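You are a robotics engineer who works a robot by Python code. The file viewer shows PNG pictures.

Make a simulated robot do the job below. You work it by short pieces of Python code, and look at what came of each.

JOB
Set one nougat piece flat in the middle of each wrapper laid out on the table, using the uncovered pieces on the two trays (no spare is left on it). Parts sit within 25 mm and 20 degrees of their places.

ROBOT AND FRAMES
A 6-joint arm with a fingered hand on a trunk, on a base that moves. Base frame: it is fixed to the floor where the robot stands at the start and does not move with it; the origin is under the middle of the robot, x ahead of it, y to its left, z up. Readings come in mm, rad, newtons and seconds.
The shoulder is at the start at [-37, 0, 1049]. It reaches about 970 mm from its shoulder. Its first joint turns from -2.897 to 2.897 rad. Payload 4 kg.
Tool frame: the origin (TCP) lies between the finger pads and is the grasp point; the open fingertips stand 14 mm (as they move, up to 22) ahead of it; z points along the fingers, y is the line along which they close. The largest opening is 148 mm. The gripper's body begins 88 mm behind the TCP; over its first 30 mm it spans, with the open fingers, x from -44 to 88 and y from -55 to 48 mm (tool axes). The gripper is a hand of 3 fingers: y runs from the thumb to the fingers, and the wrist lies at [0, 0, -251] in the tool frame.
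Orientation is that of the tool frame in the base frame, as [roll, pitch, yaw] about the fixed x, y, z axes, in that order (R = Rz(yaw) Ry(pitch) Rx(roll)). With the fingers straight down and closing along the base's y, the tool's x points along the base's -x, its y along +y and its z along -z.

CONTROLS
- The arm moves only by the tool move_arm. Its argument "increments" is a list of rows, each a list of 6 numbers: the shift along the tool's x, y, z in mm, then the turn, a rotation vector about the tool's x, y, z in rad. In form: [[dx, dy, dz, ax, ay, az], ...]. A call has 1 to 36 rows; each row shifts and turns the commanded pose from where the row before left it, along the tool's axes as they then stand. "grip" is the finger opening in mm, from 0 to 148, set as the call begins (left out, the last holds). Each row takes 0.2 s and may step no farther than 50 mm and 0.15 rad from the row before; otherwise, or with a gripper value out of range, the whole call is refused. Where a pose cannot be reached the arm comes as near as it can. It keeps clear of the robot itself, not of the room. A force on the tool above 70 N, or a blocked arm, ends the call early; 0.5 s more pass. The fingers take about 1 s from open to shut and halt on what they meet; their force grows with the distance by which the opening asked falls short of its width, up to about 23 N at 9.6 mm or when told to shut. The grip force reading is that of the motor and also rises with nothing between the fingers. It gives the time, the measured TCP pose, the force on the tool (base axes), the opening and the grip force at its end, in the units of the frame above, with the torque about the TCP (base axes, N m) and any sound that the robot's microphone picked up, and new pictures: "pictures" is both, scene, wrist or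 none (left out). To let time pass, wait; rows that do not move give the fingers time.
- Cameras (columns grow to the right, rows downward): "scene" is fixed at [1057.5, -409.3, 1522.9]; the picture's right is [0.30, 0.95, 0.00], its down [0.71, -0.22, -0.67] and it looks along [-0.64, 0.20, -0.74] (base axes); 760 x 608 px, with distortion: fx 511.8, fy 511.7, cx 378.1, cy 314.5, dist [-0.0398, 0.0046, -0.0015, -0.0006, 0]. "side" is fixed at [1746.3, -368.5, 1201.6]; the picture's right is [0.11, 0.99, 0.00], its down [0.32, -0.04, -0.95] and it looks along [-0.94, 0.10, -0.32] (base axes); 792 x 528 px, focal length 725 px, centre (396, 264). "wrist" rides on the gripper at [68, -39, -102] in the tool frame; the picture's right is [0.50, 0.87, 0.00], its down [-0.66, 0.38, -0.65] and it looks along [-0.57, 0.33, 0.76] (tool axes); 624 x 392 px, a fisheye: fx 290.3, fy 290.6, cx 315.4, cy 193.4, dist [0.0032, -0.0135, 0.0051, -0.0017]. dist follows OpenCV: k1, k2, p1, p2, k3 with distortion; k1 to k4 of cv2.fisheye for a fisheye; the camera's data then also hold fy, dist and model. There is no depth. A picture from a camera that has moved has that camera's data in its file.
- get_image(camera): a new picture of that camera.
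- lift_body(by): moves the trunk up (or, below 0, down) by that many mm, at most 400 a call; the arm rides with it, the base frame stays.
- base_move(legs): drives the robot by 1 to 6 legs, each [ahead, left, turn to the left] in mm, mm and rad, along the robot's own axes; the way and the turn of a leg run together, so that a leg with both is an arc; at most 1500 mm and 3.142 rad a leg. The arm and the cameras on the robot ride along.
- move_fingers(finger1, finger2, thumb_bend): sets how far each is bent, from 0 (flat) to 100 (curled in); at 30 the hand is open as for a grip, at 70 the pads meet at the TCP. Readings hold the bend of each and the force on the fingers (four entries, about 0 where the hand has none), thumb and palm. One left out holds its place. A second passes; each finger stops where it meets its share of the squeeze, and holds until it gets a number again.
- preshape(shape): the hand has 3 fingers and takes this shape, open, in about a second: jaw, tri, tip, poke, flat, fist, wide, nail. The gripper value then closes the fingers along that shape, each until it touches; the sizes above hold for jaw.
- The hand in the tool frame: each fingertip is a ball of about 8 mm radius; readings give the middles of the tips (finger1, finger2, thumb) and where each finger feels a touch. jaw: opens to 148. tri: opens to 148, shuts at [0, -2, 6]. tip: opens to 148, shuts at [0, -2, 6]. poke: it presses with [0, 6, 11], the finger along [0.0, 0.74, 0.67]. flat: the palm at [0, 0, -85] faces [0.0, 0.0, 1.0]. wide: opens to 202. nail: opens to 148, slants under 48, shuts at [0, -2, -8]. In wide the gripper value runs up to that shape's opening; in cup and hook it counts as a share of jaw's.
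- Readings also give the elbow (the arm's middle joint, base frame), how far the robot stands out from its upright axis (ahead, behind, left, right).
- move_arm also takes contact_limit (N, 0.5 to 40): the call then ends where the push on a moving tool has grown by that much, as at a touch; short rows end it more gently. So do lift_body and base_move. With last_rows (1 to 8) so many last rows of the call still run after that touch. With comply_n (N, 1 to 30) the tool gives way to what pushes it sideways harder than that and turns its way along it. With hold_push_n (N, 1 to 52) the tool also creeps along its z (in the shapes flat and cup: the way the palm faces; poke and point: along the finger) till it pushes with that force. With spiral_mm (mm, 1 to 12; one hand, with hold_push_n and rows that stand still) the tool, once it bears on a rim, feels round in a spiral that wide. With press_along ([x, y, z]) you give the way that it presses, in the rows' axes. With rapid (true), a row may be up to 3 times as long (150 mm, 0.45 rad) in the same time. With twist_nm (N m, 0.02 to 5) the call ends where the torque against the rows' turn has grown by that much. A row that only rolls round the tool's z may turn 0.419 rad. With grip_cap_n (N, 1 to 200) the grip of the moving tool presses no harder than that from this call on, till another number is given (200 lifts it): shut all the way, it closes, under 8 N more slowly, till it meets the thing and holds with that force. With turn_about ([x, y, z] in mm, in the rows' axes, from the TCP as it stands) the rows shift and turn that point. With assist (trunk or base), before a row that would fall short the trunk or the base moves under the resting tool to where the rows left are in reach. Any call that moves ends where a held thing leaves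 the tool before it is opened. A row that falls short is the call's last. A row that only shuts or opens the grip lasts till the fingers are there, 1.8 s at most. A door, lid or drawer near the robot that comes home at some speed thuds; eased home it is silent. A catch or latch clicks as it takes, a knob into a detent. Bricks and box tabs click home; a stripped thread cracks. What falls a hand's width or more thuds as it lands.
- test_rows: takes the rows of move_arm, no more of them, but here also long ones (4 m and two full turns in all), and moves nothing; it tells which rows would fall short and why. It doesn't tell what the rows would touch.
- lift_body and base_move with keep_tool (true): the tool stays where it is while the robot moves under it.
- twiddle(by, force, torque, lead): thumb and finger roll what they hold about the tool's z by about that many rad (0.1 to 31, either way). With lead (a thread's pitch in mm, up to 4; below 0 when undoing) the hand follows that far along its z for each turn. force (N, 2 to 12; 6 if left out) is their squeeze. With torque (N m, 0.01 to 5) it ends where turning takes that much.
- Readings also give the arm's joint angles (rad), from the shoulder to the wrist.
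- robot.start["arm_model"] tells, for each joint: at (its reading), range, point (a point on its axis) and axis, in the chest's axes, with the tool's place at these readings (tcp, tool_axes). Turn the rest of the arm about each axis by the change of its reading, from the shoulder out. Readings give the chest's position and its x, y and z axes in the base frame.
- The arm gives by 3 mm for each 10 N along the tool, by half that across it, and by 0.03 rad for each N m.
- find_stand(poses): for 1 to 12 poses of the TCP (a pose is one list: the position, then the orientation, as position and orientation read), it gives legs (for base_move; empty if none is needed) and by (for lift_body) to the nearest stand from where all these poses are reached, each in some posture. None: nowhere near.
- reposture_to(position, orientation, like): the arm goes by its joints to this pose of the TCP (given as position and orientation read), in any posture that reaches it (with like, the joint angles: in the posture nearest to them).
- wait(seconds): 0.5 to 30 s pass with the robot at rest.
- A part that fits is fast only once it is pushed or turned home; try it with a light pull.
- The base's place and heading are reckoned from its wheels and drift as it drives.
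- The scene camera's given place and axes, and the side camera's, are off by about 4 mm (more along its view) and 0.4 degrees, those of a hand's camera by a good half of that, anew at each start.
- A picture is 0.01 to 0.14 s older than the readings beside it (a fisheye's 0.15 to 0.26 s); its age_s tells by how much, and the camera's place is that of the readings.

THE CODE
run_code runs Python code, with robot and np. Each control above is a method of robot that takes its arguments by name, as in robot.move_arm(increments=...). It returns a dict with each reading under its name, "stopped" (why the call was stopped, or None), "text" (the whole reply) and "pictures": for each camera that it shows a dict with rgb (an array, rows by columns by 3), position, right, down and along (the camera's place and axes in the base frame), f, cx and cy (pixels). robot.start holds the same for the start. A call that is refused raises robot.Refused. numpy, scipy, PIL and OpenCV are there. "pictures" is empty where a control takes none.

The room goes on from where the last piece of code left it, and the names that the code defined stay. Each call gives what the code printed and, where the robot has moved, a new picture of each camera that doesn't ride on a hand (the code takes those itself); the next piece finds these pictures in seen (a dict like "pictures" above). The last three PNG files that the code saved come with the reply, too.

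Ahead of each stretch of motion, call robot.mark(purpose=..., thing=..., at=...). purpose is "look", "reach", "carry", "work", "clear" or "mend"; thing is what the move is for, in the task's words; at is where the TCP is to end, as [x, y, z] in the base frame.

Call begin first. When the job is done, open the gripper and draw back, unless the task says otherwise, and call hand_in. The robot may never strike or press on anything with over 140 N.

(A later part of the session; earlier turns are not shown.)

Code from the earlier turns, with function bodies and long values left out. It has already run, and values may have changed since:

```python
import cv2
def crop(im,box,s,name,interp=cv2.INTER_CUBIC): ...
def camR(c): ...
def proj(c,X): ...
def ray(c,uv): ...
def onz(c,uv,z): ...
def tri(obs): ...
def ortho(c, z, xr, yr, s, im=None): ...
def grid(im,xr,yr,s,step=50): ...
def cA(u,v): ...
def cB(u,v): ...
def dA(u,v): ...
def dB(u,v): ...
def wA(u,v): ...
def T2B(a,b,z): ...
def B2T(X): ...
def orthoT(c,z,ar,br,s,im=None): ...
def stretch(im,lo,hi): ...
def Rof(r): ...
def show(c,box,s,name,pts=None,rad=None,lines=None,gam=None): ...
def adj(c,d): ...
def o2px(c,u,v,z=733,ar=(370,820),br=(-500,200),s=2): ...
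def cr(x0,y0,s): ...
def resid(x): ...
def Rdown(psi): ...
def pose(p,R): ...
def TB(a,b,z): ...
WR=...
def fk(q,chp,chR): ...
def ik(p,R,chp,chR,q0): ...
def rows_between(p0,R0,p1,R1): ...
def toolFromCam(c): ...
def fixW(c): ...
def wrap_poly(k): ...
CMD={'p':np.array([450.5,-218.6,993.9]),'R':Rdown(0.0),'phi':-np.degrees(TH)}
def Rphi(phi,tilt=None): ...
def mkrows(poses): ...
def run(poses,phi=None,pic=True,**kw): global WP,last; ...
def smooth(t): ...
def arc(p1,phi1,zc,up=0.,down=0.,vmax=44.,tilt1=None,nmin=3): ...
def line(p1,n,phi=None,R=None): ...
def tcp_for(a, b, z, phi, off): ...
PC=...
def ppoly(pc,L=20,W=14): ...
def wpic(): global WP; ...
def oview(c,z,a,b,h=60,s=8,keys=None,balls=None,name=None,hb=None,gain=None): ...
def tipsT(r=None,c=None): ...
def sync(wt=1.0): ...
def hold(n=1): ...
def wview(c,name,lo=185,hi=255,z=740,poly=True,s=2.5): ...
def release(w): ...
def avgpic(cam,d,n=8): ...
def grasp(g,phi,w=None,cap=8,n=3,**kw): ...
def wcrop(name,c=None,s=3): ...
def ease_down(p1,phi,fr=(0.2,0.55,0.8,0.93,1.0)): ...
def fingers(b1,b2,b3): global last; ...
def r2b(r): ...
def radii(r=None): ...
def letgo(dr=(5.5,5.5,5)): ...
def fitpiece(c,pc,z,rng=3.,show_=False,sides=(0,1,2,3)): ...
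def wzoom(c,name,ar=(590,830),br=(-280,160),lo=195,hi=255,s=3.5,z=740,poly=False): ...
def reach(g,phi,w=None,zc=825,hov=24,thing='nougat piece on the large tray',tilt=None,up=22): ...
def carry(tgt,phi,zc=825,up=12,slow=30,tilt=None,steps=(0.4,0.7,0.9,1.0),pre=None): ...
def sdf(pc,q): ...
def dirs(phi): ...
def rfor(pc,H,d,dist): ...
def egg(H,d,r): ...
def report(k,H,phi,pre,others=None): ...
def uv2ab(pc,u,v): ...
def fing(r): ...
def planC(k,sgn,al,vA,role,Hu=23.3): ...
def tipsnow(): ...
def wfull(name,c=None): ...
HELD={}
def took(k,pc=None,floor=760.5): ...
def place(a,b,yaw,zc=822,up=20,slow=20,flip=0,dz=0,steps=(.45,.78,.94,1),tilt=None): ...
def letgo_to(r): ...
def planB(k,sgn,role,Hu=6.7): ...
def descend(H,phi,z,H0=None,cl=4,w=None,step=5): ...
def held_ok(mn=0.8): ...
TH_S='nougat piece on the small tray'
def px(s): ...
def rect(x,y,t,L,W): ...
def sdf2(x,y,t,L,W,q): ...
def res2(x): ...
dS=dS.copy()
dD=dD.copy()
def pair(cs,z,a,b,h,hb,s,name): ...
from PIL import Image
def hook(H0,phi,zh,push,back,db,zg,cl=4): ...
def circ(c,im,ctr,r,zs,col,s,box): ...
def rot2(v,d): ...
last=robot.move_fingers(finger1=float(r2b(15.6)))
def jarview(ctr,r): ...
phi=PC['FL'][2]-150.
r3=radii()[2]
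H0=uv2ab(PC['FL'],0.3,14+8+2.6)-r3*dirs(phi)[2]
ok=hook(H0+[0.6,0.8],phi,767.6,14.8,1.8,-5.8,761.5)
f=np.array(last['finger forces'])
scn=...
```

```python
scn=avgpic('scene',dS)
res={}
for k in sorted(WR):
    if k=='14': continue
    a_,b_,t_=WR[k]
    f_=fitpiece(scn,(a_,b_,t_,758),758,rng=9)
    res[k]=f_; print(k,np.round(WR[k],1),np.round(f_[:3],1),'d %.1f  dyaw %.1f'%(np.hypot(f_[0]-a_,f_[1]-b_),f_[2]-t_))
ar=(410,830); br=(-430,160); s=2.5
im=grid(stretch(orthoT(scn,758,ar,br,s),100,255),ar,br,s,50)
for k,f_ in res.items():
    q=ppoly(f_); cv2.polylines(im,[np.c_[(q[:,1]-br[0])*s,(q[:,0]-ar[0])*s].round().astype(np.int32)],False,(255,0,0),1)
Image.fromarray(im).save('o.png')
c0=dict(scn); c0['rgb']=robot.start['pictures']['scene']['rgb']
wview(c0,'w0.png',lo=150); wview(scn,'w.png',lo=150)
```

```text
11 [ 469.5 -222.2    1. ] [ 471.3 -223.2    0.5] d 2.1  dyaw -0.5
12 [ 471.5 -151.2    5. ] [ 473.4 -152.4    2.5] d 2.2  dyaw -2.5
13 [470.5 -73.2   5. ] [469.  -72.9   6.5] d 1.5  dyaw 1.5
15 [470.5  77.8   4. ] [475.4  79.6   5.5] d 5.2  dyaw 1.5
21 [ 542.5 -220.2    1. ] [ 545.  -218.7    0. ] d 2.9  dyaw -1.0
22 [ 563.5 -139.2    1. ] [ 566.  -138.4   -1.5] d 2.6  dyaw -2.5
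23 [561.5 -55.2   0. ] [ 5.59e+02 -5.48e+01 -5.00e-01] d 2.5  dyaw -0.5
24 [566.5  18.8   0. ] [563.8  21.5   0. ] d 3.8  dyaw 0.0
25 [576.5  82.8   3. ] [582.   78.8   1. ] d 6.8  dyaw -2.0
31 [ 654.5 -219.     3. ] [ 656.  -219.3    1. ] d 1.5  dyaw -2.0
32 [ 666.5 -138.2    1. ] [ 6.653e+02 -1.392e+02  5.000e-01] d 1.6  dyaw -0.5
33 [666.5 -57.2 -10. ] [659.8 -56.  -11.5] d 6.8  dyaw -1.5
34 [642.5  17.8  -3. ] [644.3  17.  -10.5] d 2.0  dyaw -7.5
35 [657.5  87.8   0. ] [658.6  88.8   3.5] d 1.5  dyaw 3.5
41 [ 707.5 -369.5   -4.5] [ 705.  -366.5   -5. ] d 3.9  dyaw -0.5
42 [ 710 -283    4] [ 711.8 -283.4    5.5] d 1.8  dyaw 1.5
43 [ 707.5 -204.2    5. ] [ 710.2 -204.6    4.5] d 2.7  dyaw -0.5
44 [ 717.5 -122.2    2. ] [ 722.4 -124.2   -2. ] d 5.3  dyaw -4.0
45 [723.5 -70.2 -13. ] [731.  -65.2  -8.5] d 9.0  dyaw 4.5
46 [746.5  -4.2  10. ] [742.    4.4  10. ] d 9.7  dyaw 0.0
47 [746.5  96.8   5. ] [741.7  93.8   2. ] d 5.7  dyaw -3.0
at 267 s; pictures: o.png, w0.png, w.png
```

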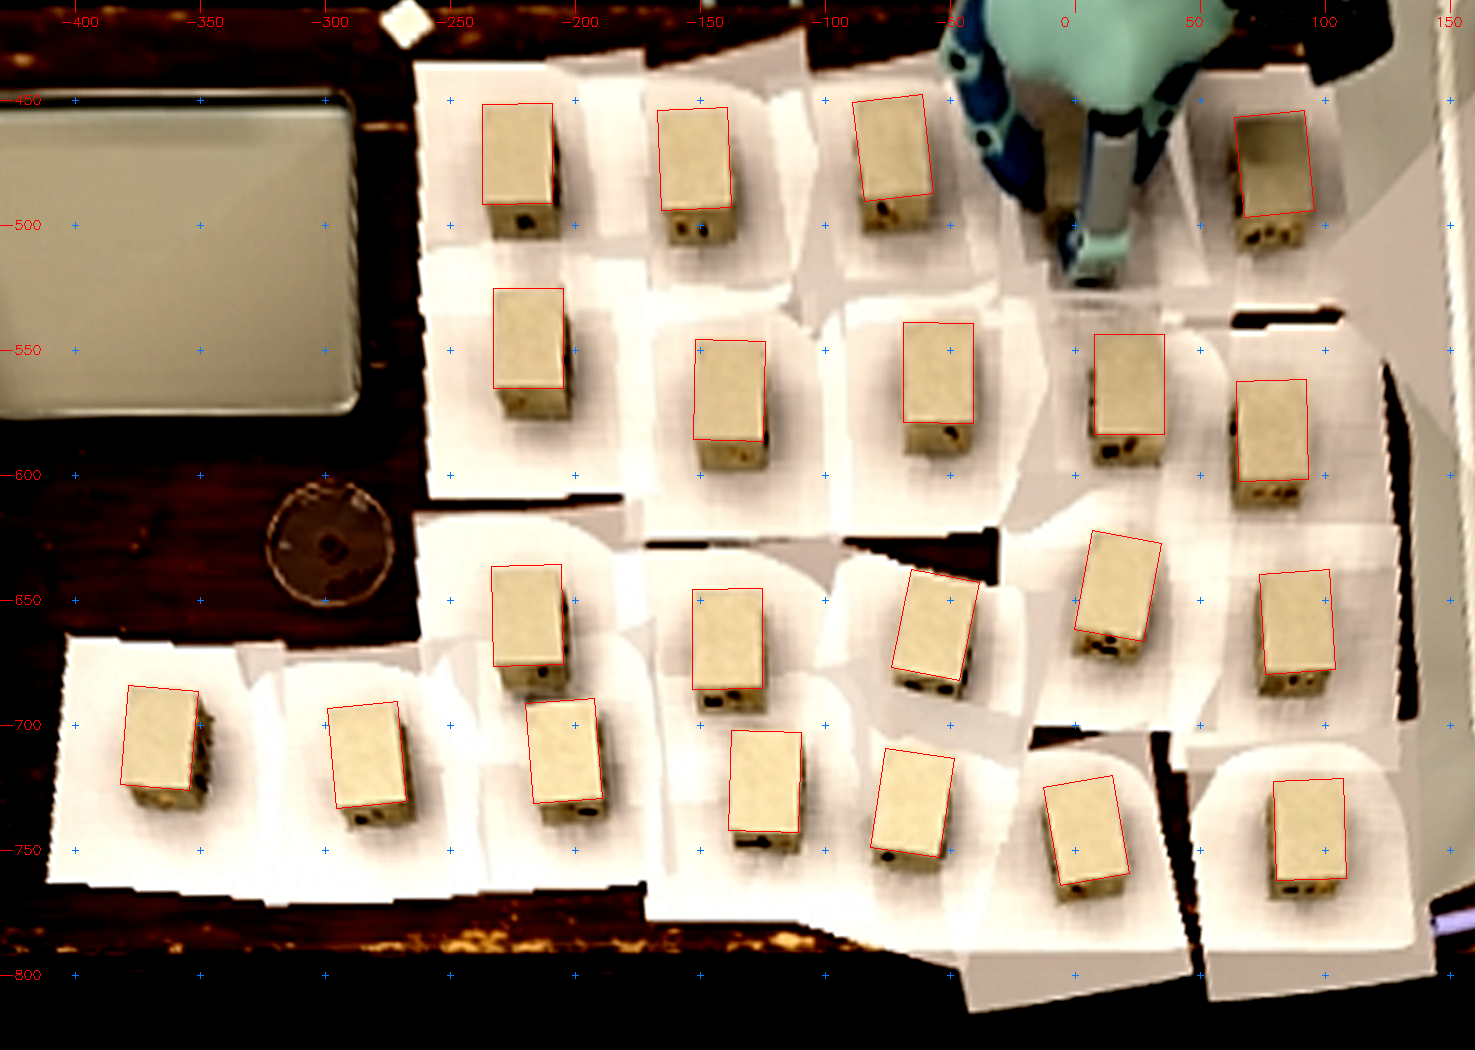

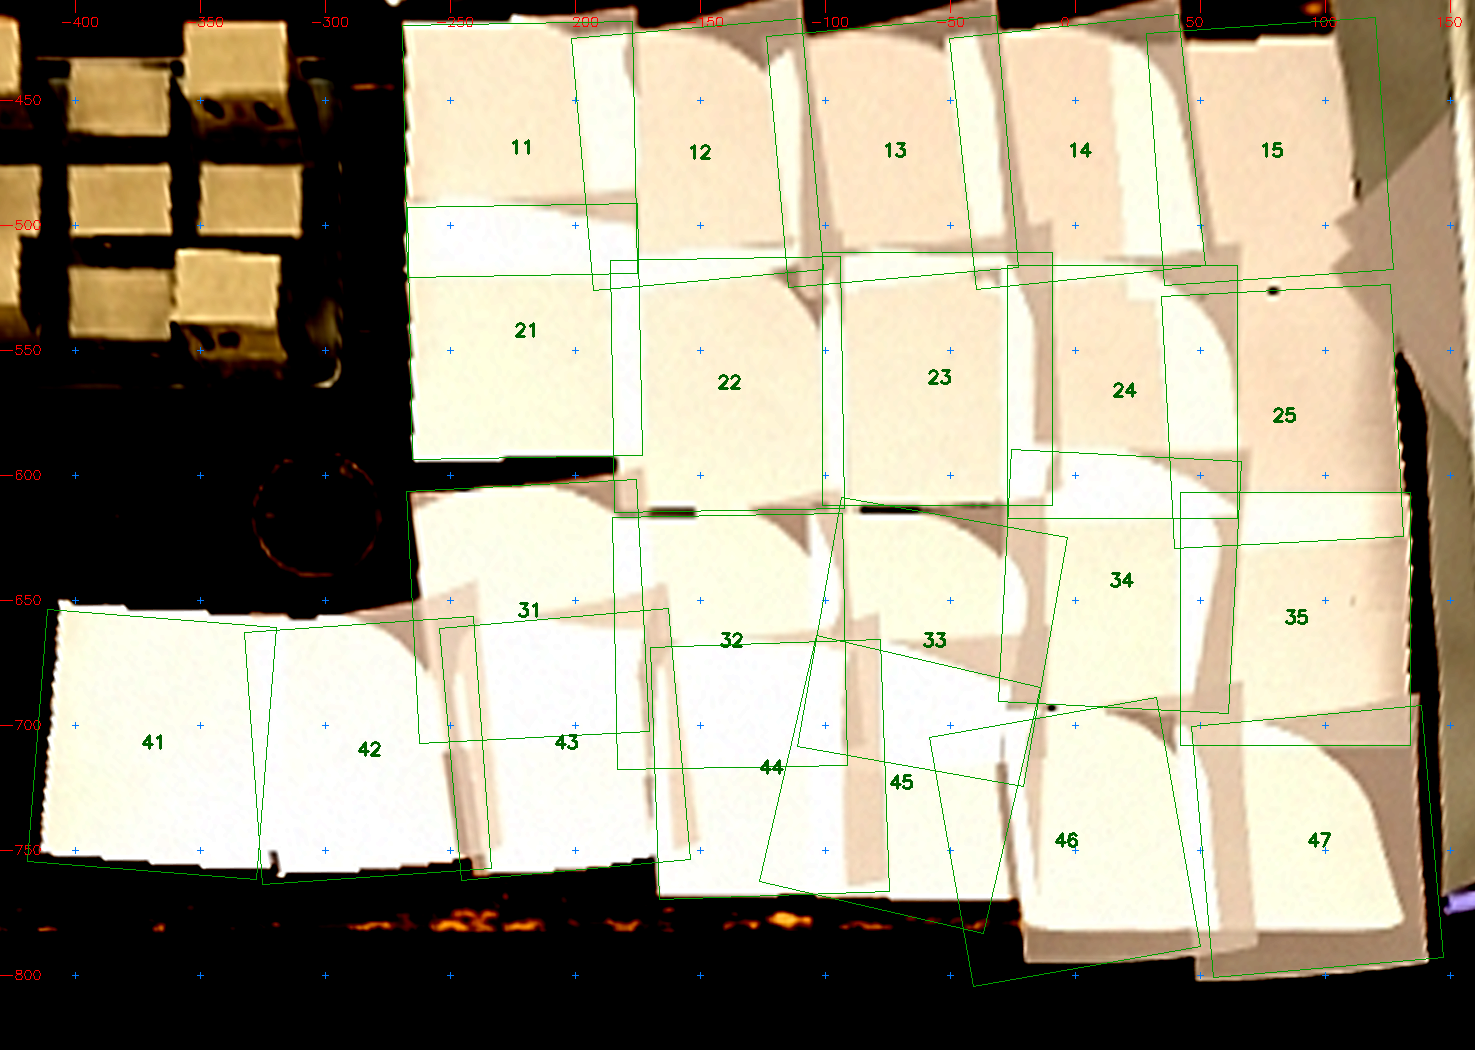

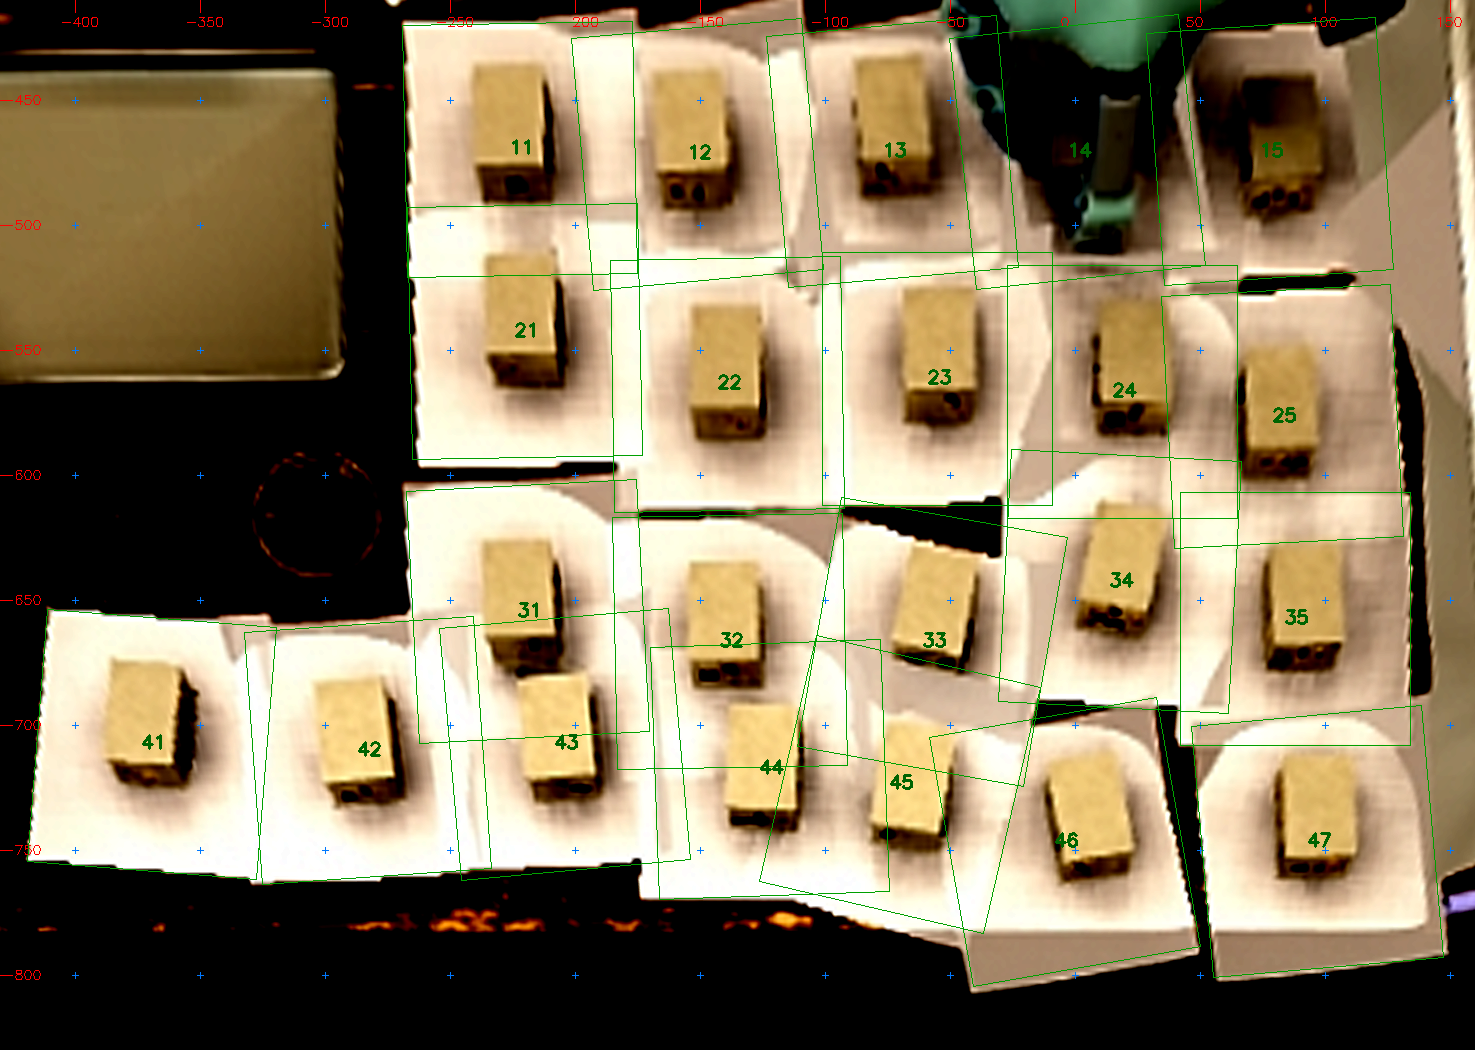

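```python
letgo_to([22.8,27.3,26.5]); print(radii())
p0=CMD['p'].copy(); end=TB(470,0,905)
robot.mark(purpose='clear',thing='hand away from the wrappers',at=end.round().tolist())
run([(p0+[0,0,z],CMD['R']) for z in (6,18,34)],phi=CMD['phi'])
CMD['tilt']=np.zeros(2)
ps=line(end,5,R=Rphi(CMD['phi']))
t=robot.test_rows(increments=mkrows(ps))['text']; print(t)
assert t.startswith('every row')
run(ps,grip=100)
scn=avgpic('scene',dS); sd=avgpic('side',dD); wpic()
print('14',fitpiece(scn,(470.5,0.8,6,758),758,rng=8))
wview(scn,'w.png',lo=150); crop(sd['rgb'],(150,235,530,365),4,'c2.png'); wfull('wf.png')
```

```text
t 267.9 stop None T [482.3   3.2 757.4] F [0.4, 0.9, -0.8] w 28.3 [0.1, 0.1, 0.0, 0.0, 0.1, 0.0] tips [[20.5, 12.0, 5.7], [-24.0, 14.3, 5.7], [0.1, -27.1, 6.4]] bend [62.0, 59.0, 60.0] None
[23.75394704 27.93725112 27.1001845 ]
t 268.9 stop None T [480.7   1.6 793.6] err [-1.  -0.6  2.6] rot [ 0. -3.  4.] F [-0.7, -0.1, -0.2] w 27.7 ff 0.1 [0.0, 0.0, 0.0, 0.0, 0.1, 0.0]
   tips [[20.5, 12.0, 5.7], [-24.0, 14.3, 5.7], [0.4, -26.4, 5.6]] bend [62.0, 59.0, 60.0] q [0.126, 0.368, 0.0, 2.208, 0.077, 0.471, 1.049] {}
every row is in reach
fingertips at the last pose, as now bent (base frame): [[471.0, -146.0, 900.0], [429.0, -162.0, 900.0], [439.0, -116.0, 900.0]]
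t 270.3 stop None T [ 4.692e+02 -6.000e-01  9.096e+02] err [-0.8 -0.6  4.6] rot [-0. -1.  6.] F [-1.0, -0.1, 0.2] w 97.8 ff 0.1 [0.1, 0.0, 0.0, 0.0, 0.0, 0.1]
   tips [[49.7, 29.2, 6.0], [-49.8, 29.2, 6.5], [-0.2, -57.4, 5.9]] bend [43.0, 43.0, 44.0] q [0.122, 0.033, 0.0, 2.262, 0.035, 0.665, 1.094] {}
14 (np.float64(472.0), np.float64(1.5), np.float64(4.0), 758)
at 270 s; pictures: scene, side, w.png, c2.png, wf.png
```

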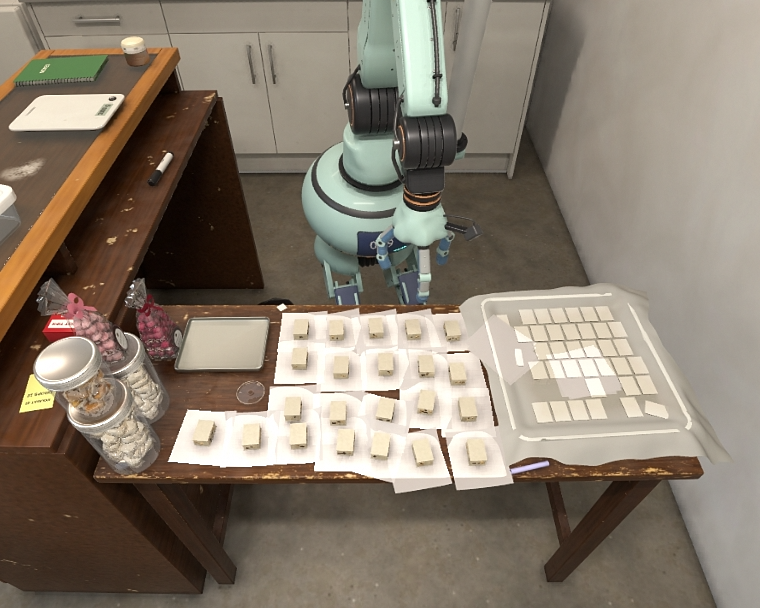

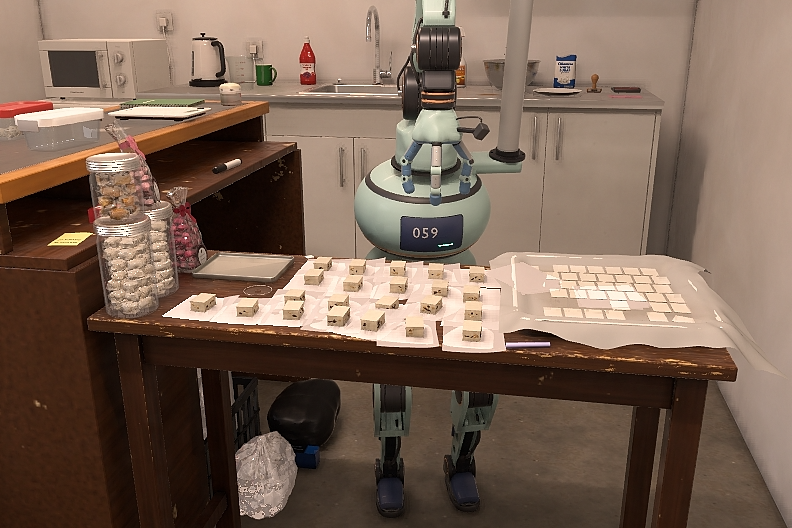

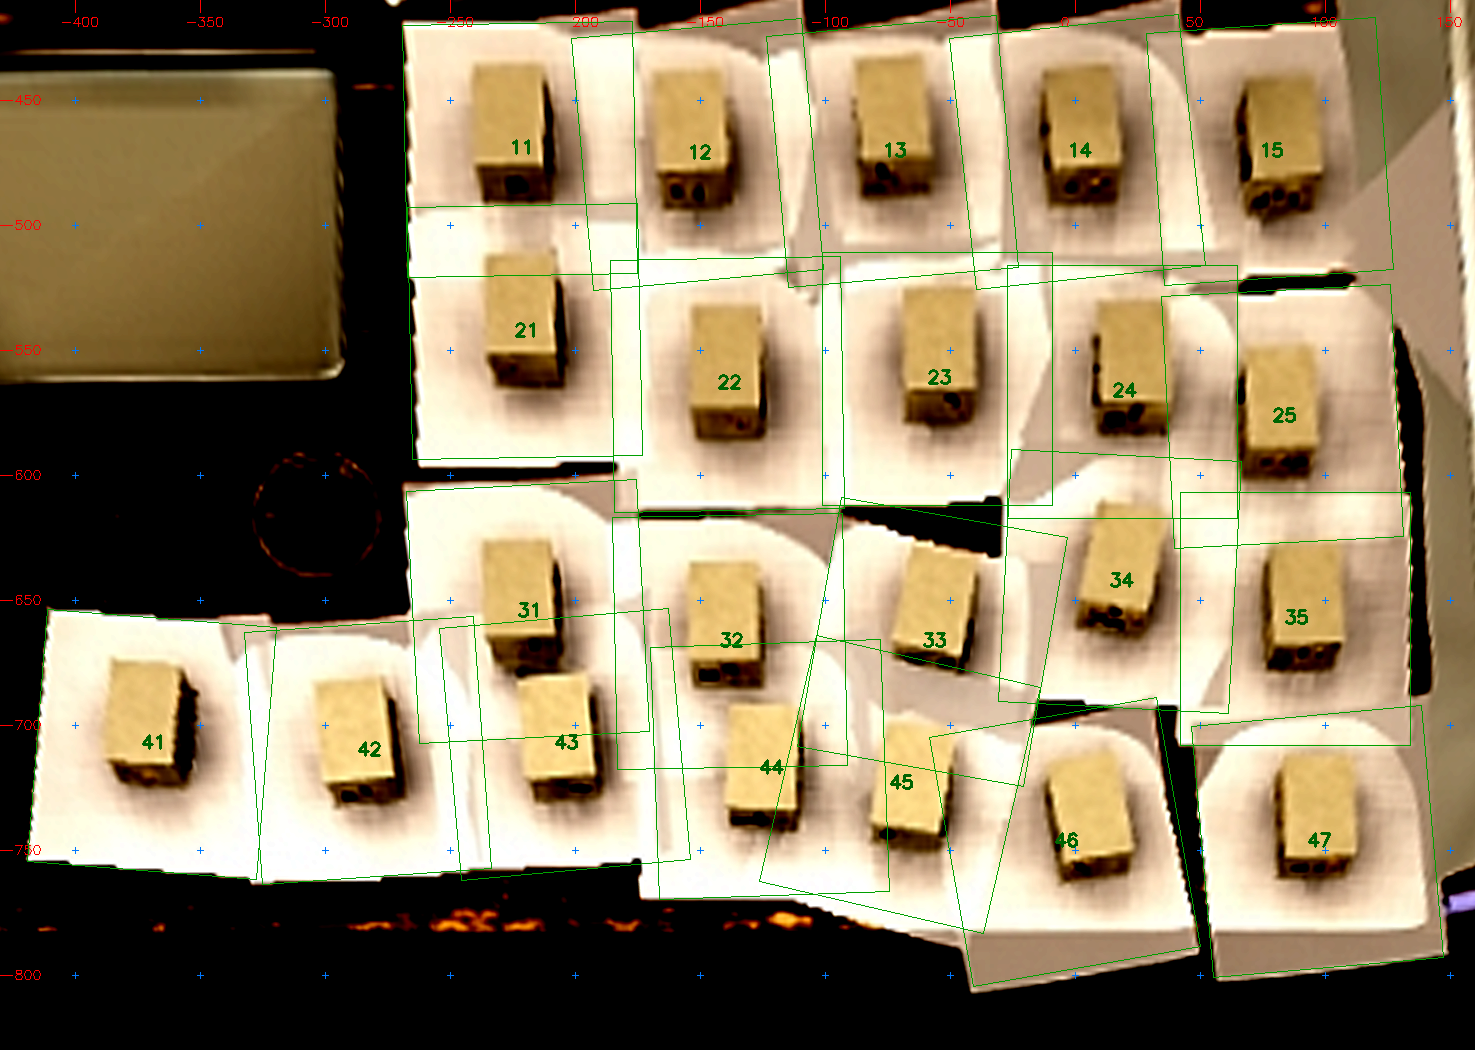

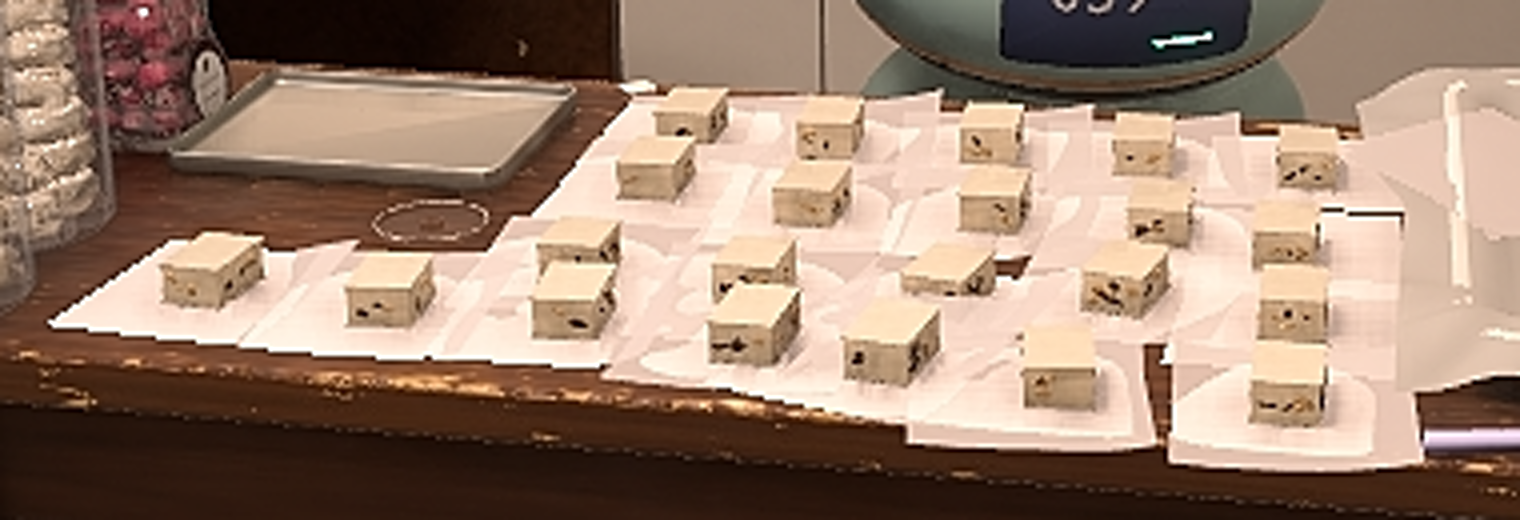

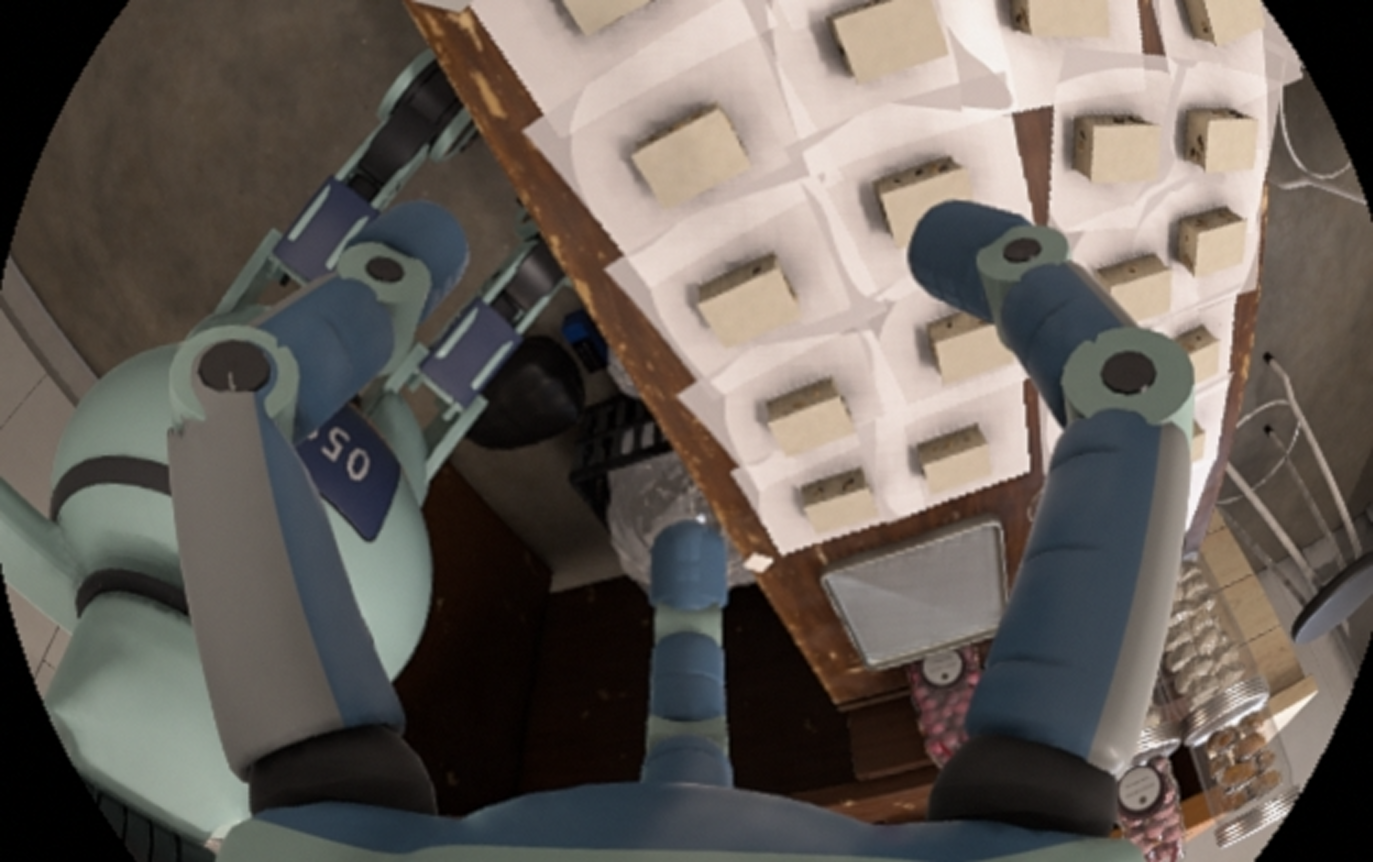

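```python
A=robot.start['pictures']['scene']['rgb'].astype(np.uint8); B=np.clip(scn['rgb'],0,255).astype(np.uint8)
box=(20,260,760,510)
f=lambda im:np.array(Image.fromarray(im).crop(box).resize(((box[2]-box[0])*2,(box[3]-box[1])*2),Image.LANCZOS))
d=np.clip(np.abs(A.astype(float)-B).mean(2)*3,0,255).astype(np.uint8)
Image.fromarray(np.vstack([f(A),f(B),f(np.dstack([d]*3))])).save('cmp.png')
```

```text
at 270 s; pictures: cmp.png
```

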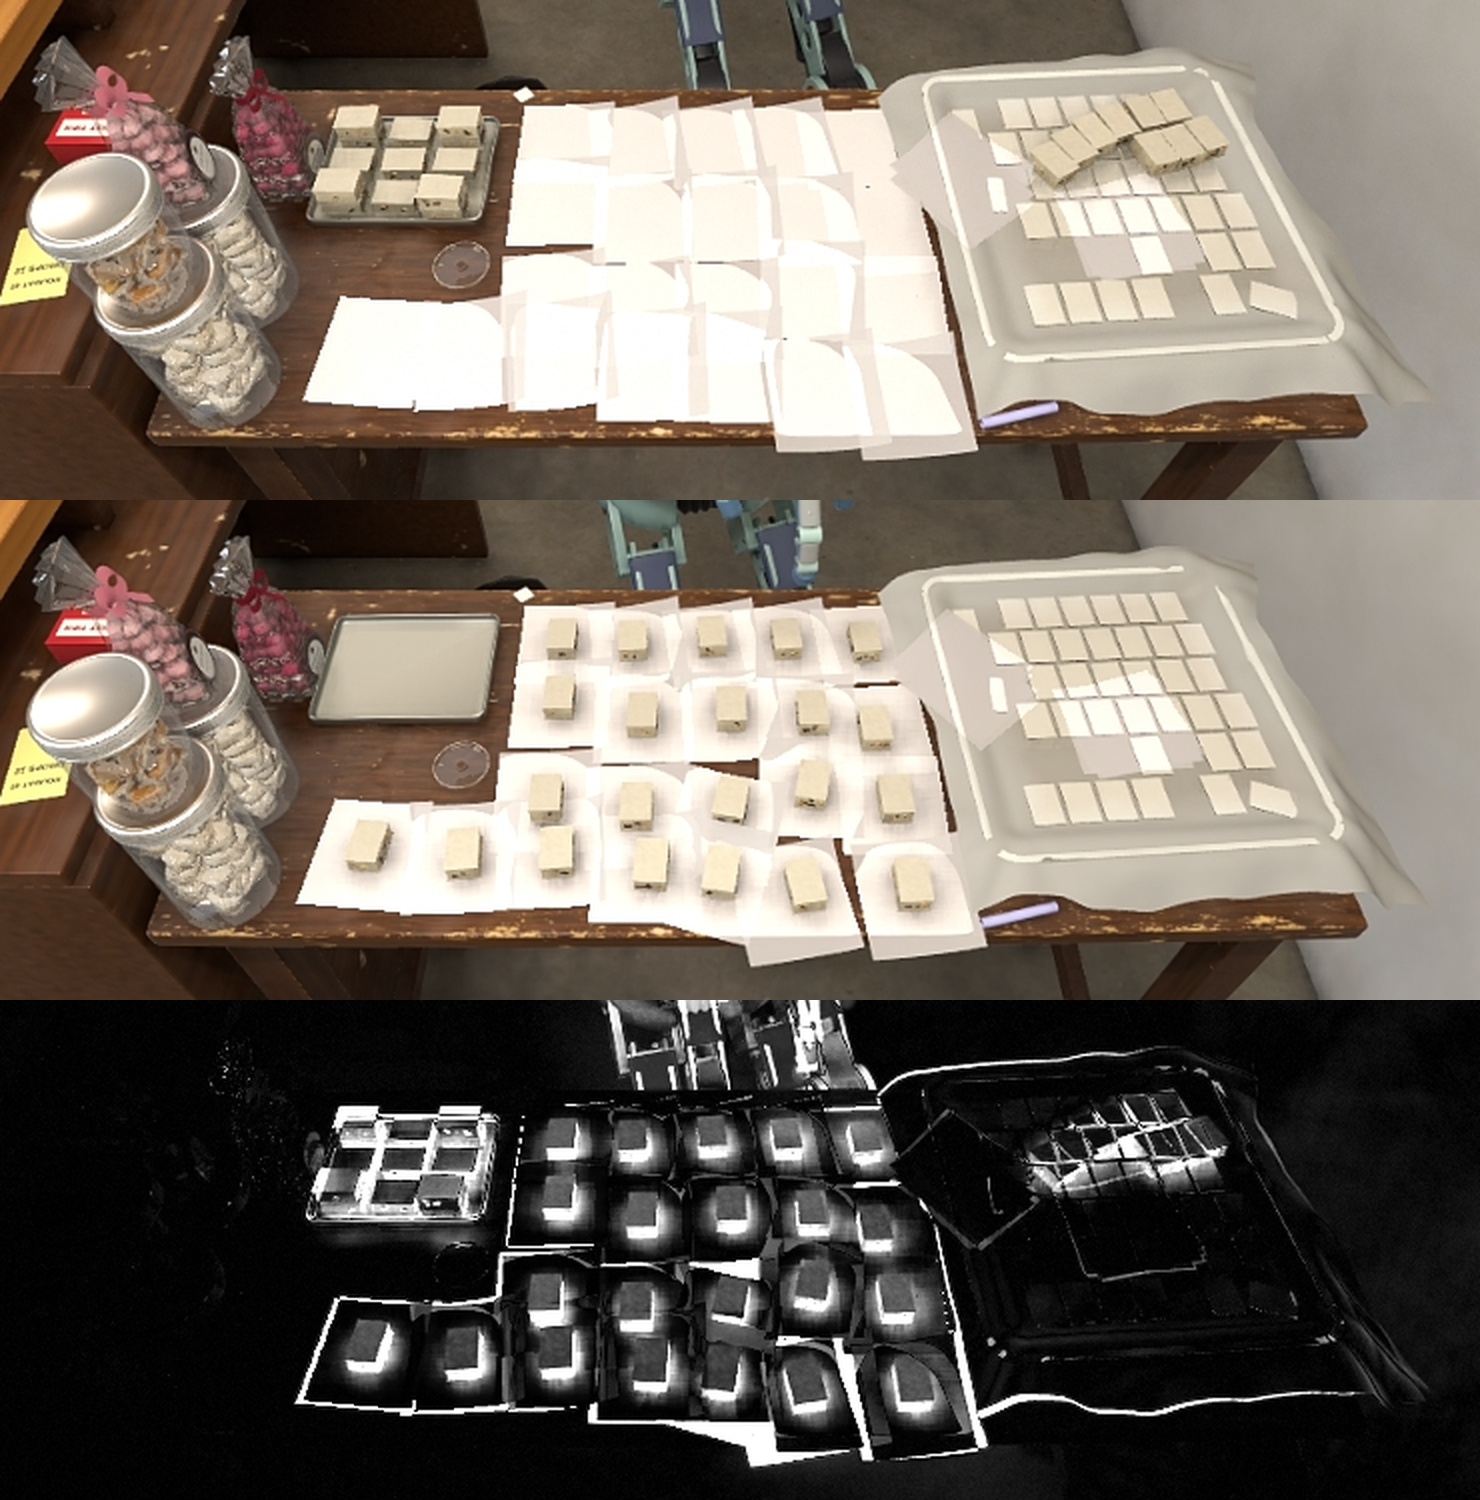

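Request:
hand_in()

```text
Handed in.
```

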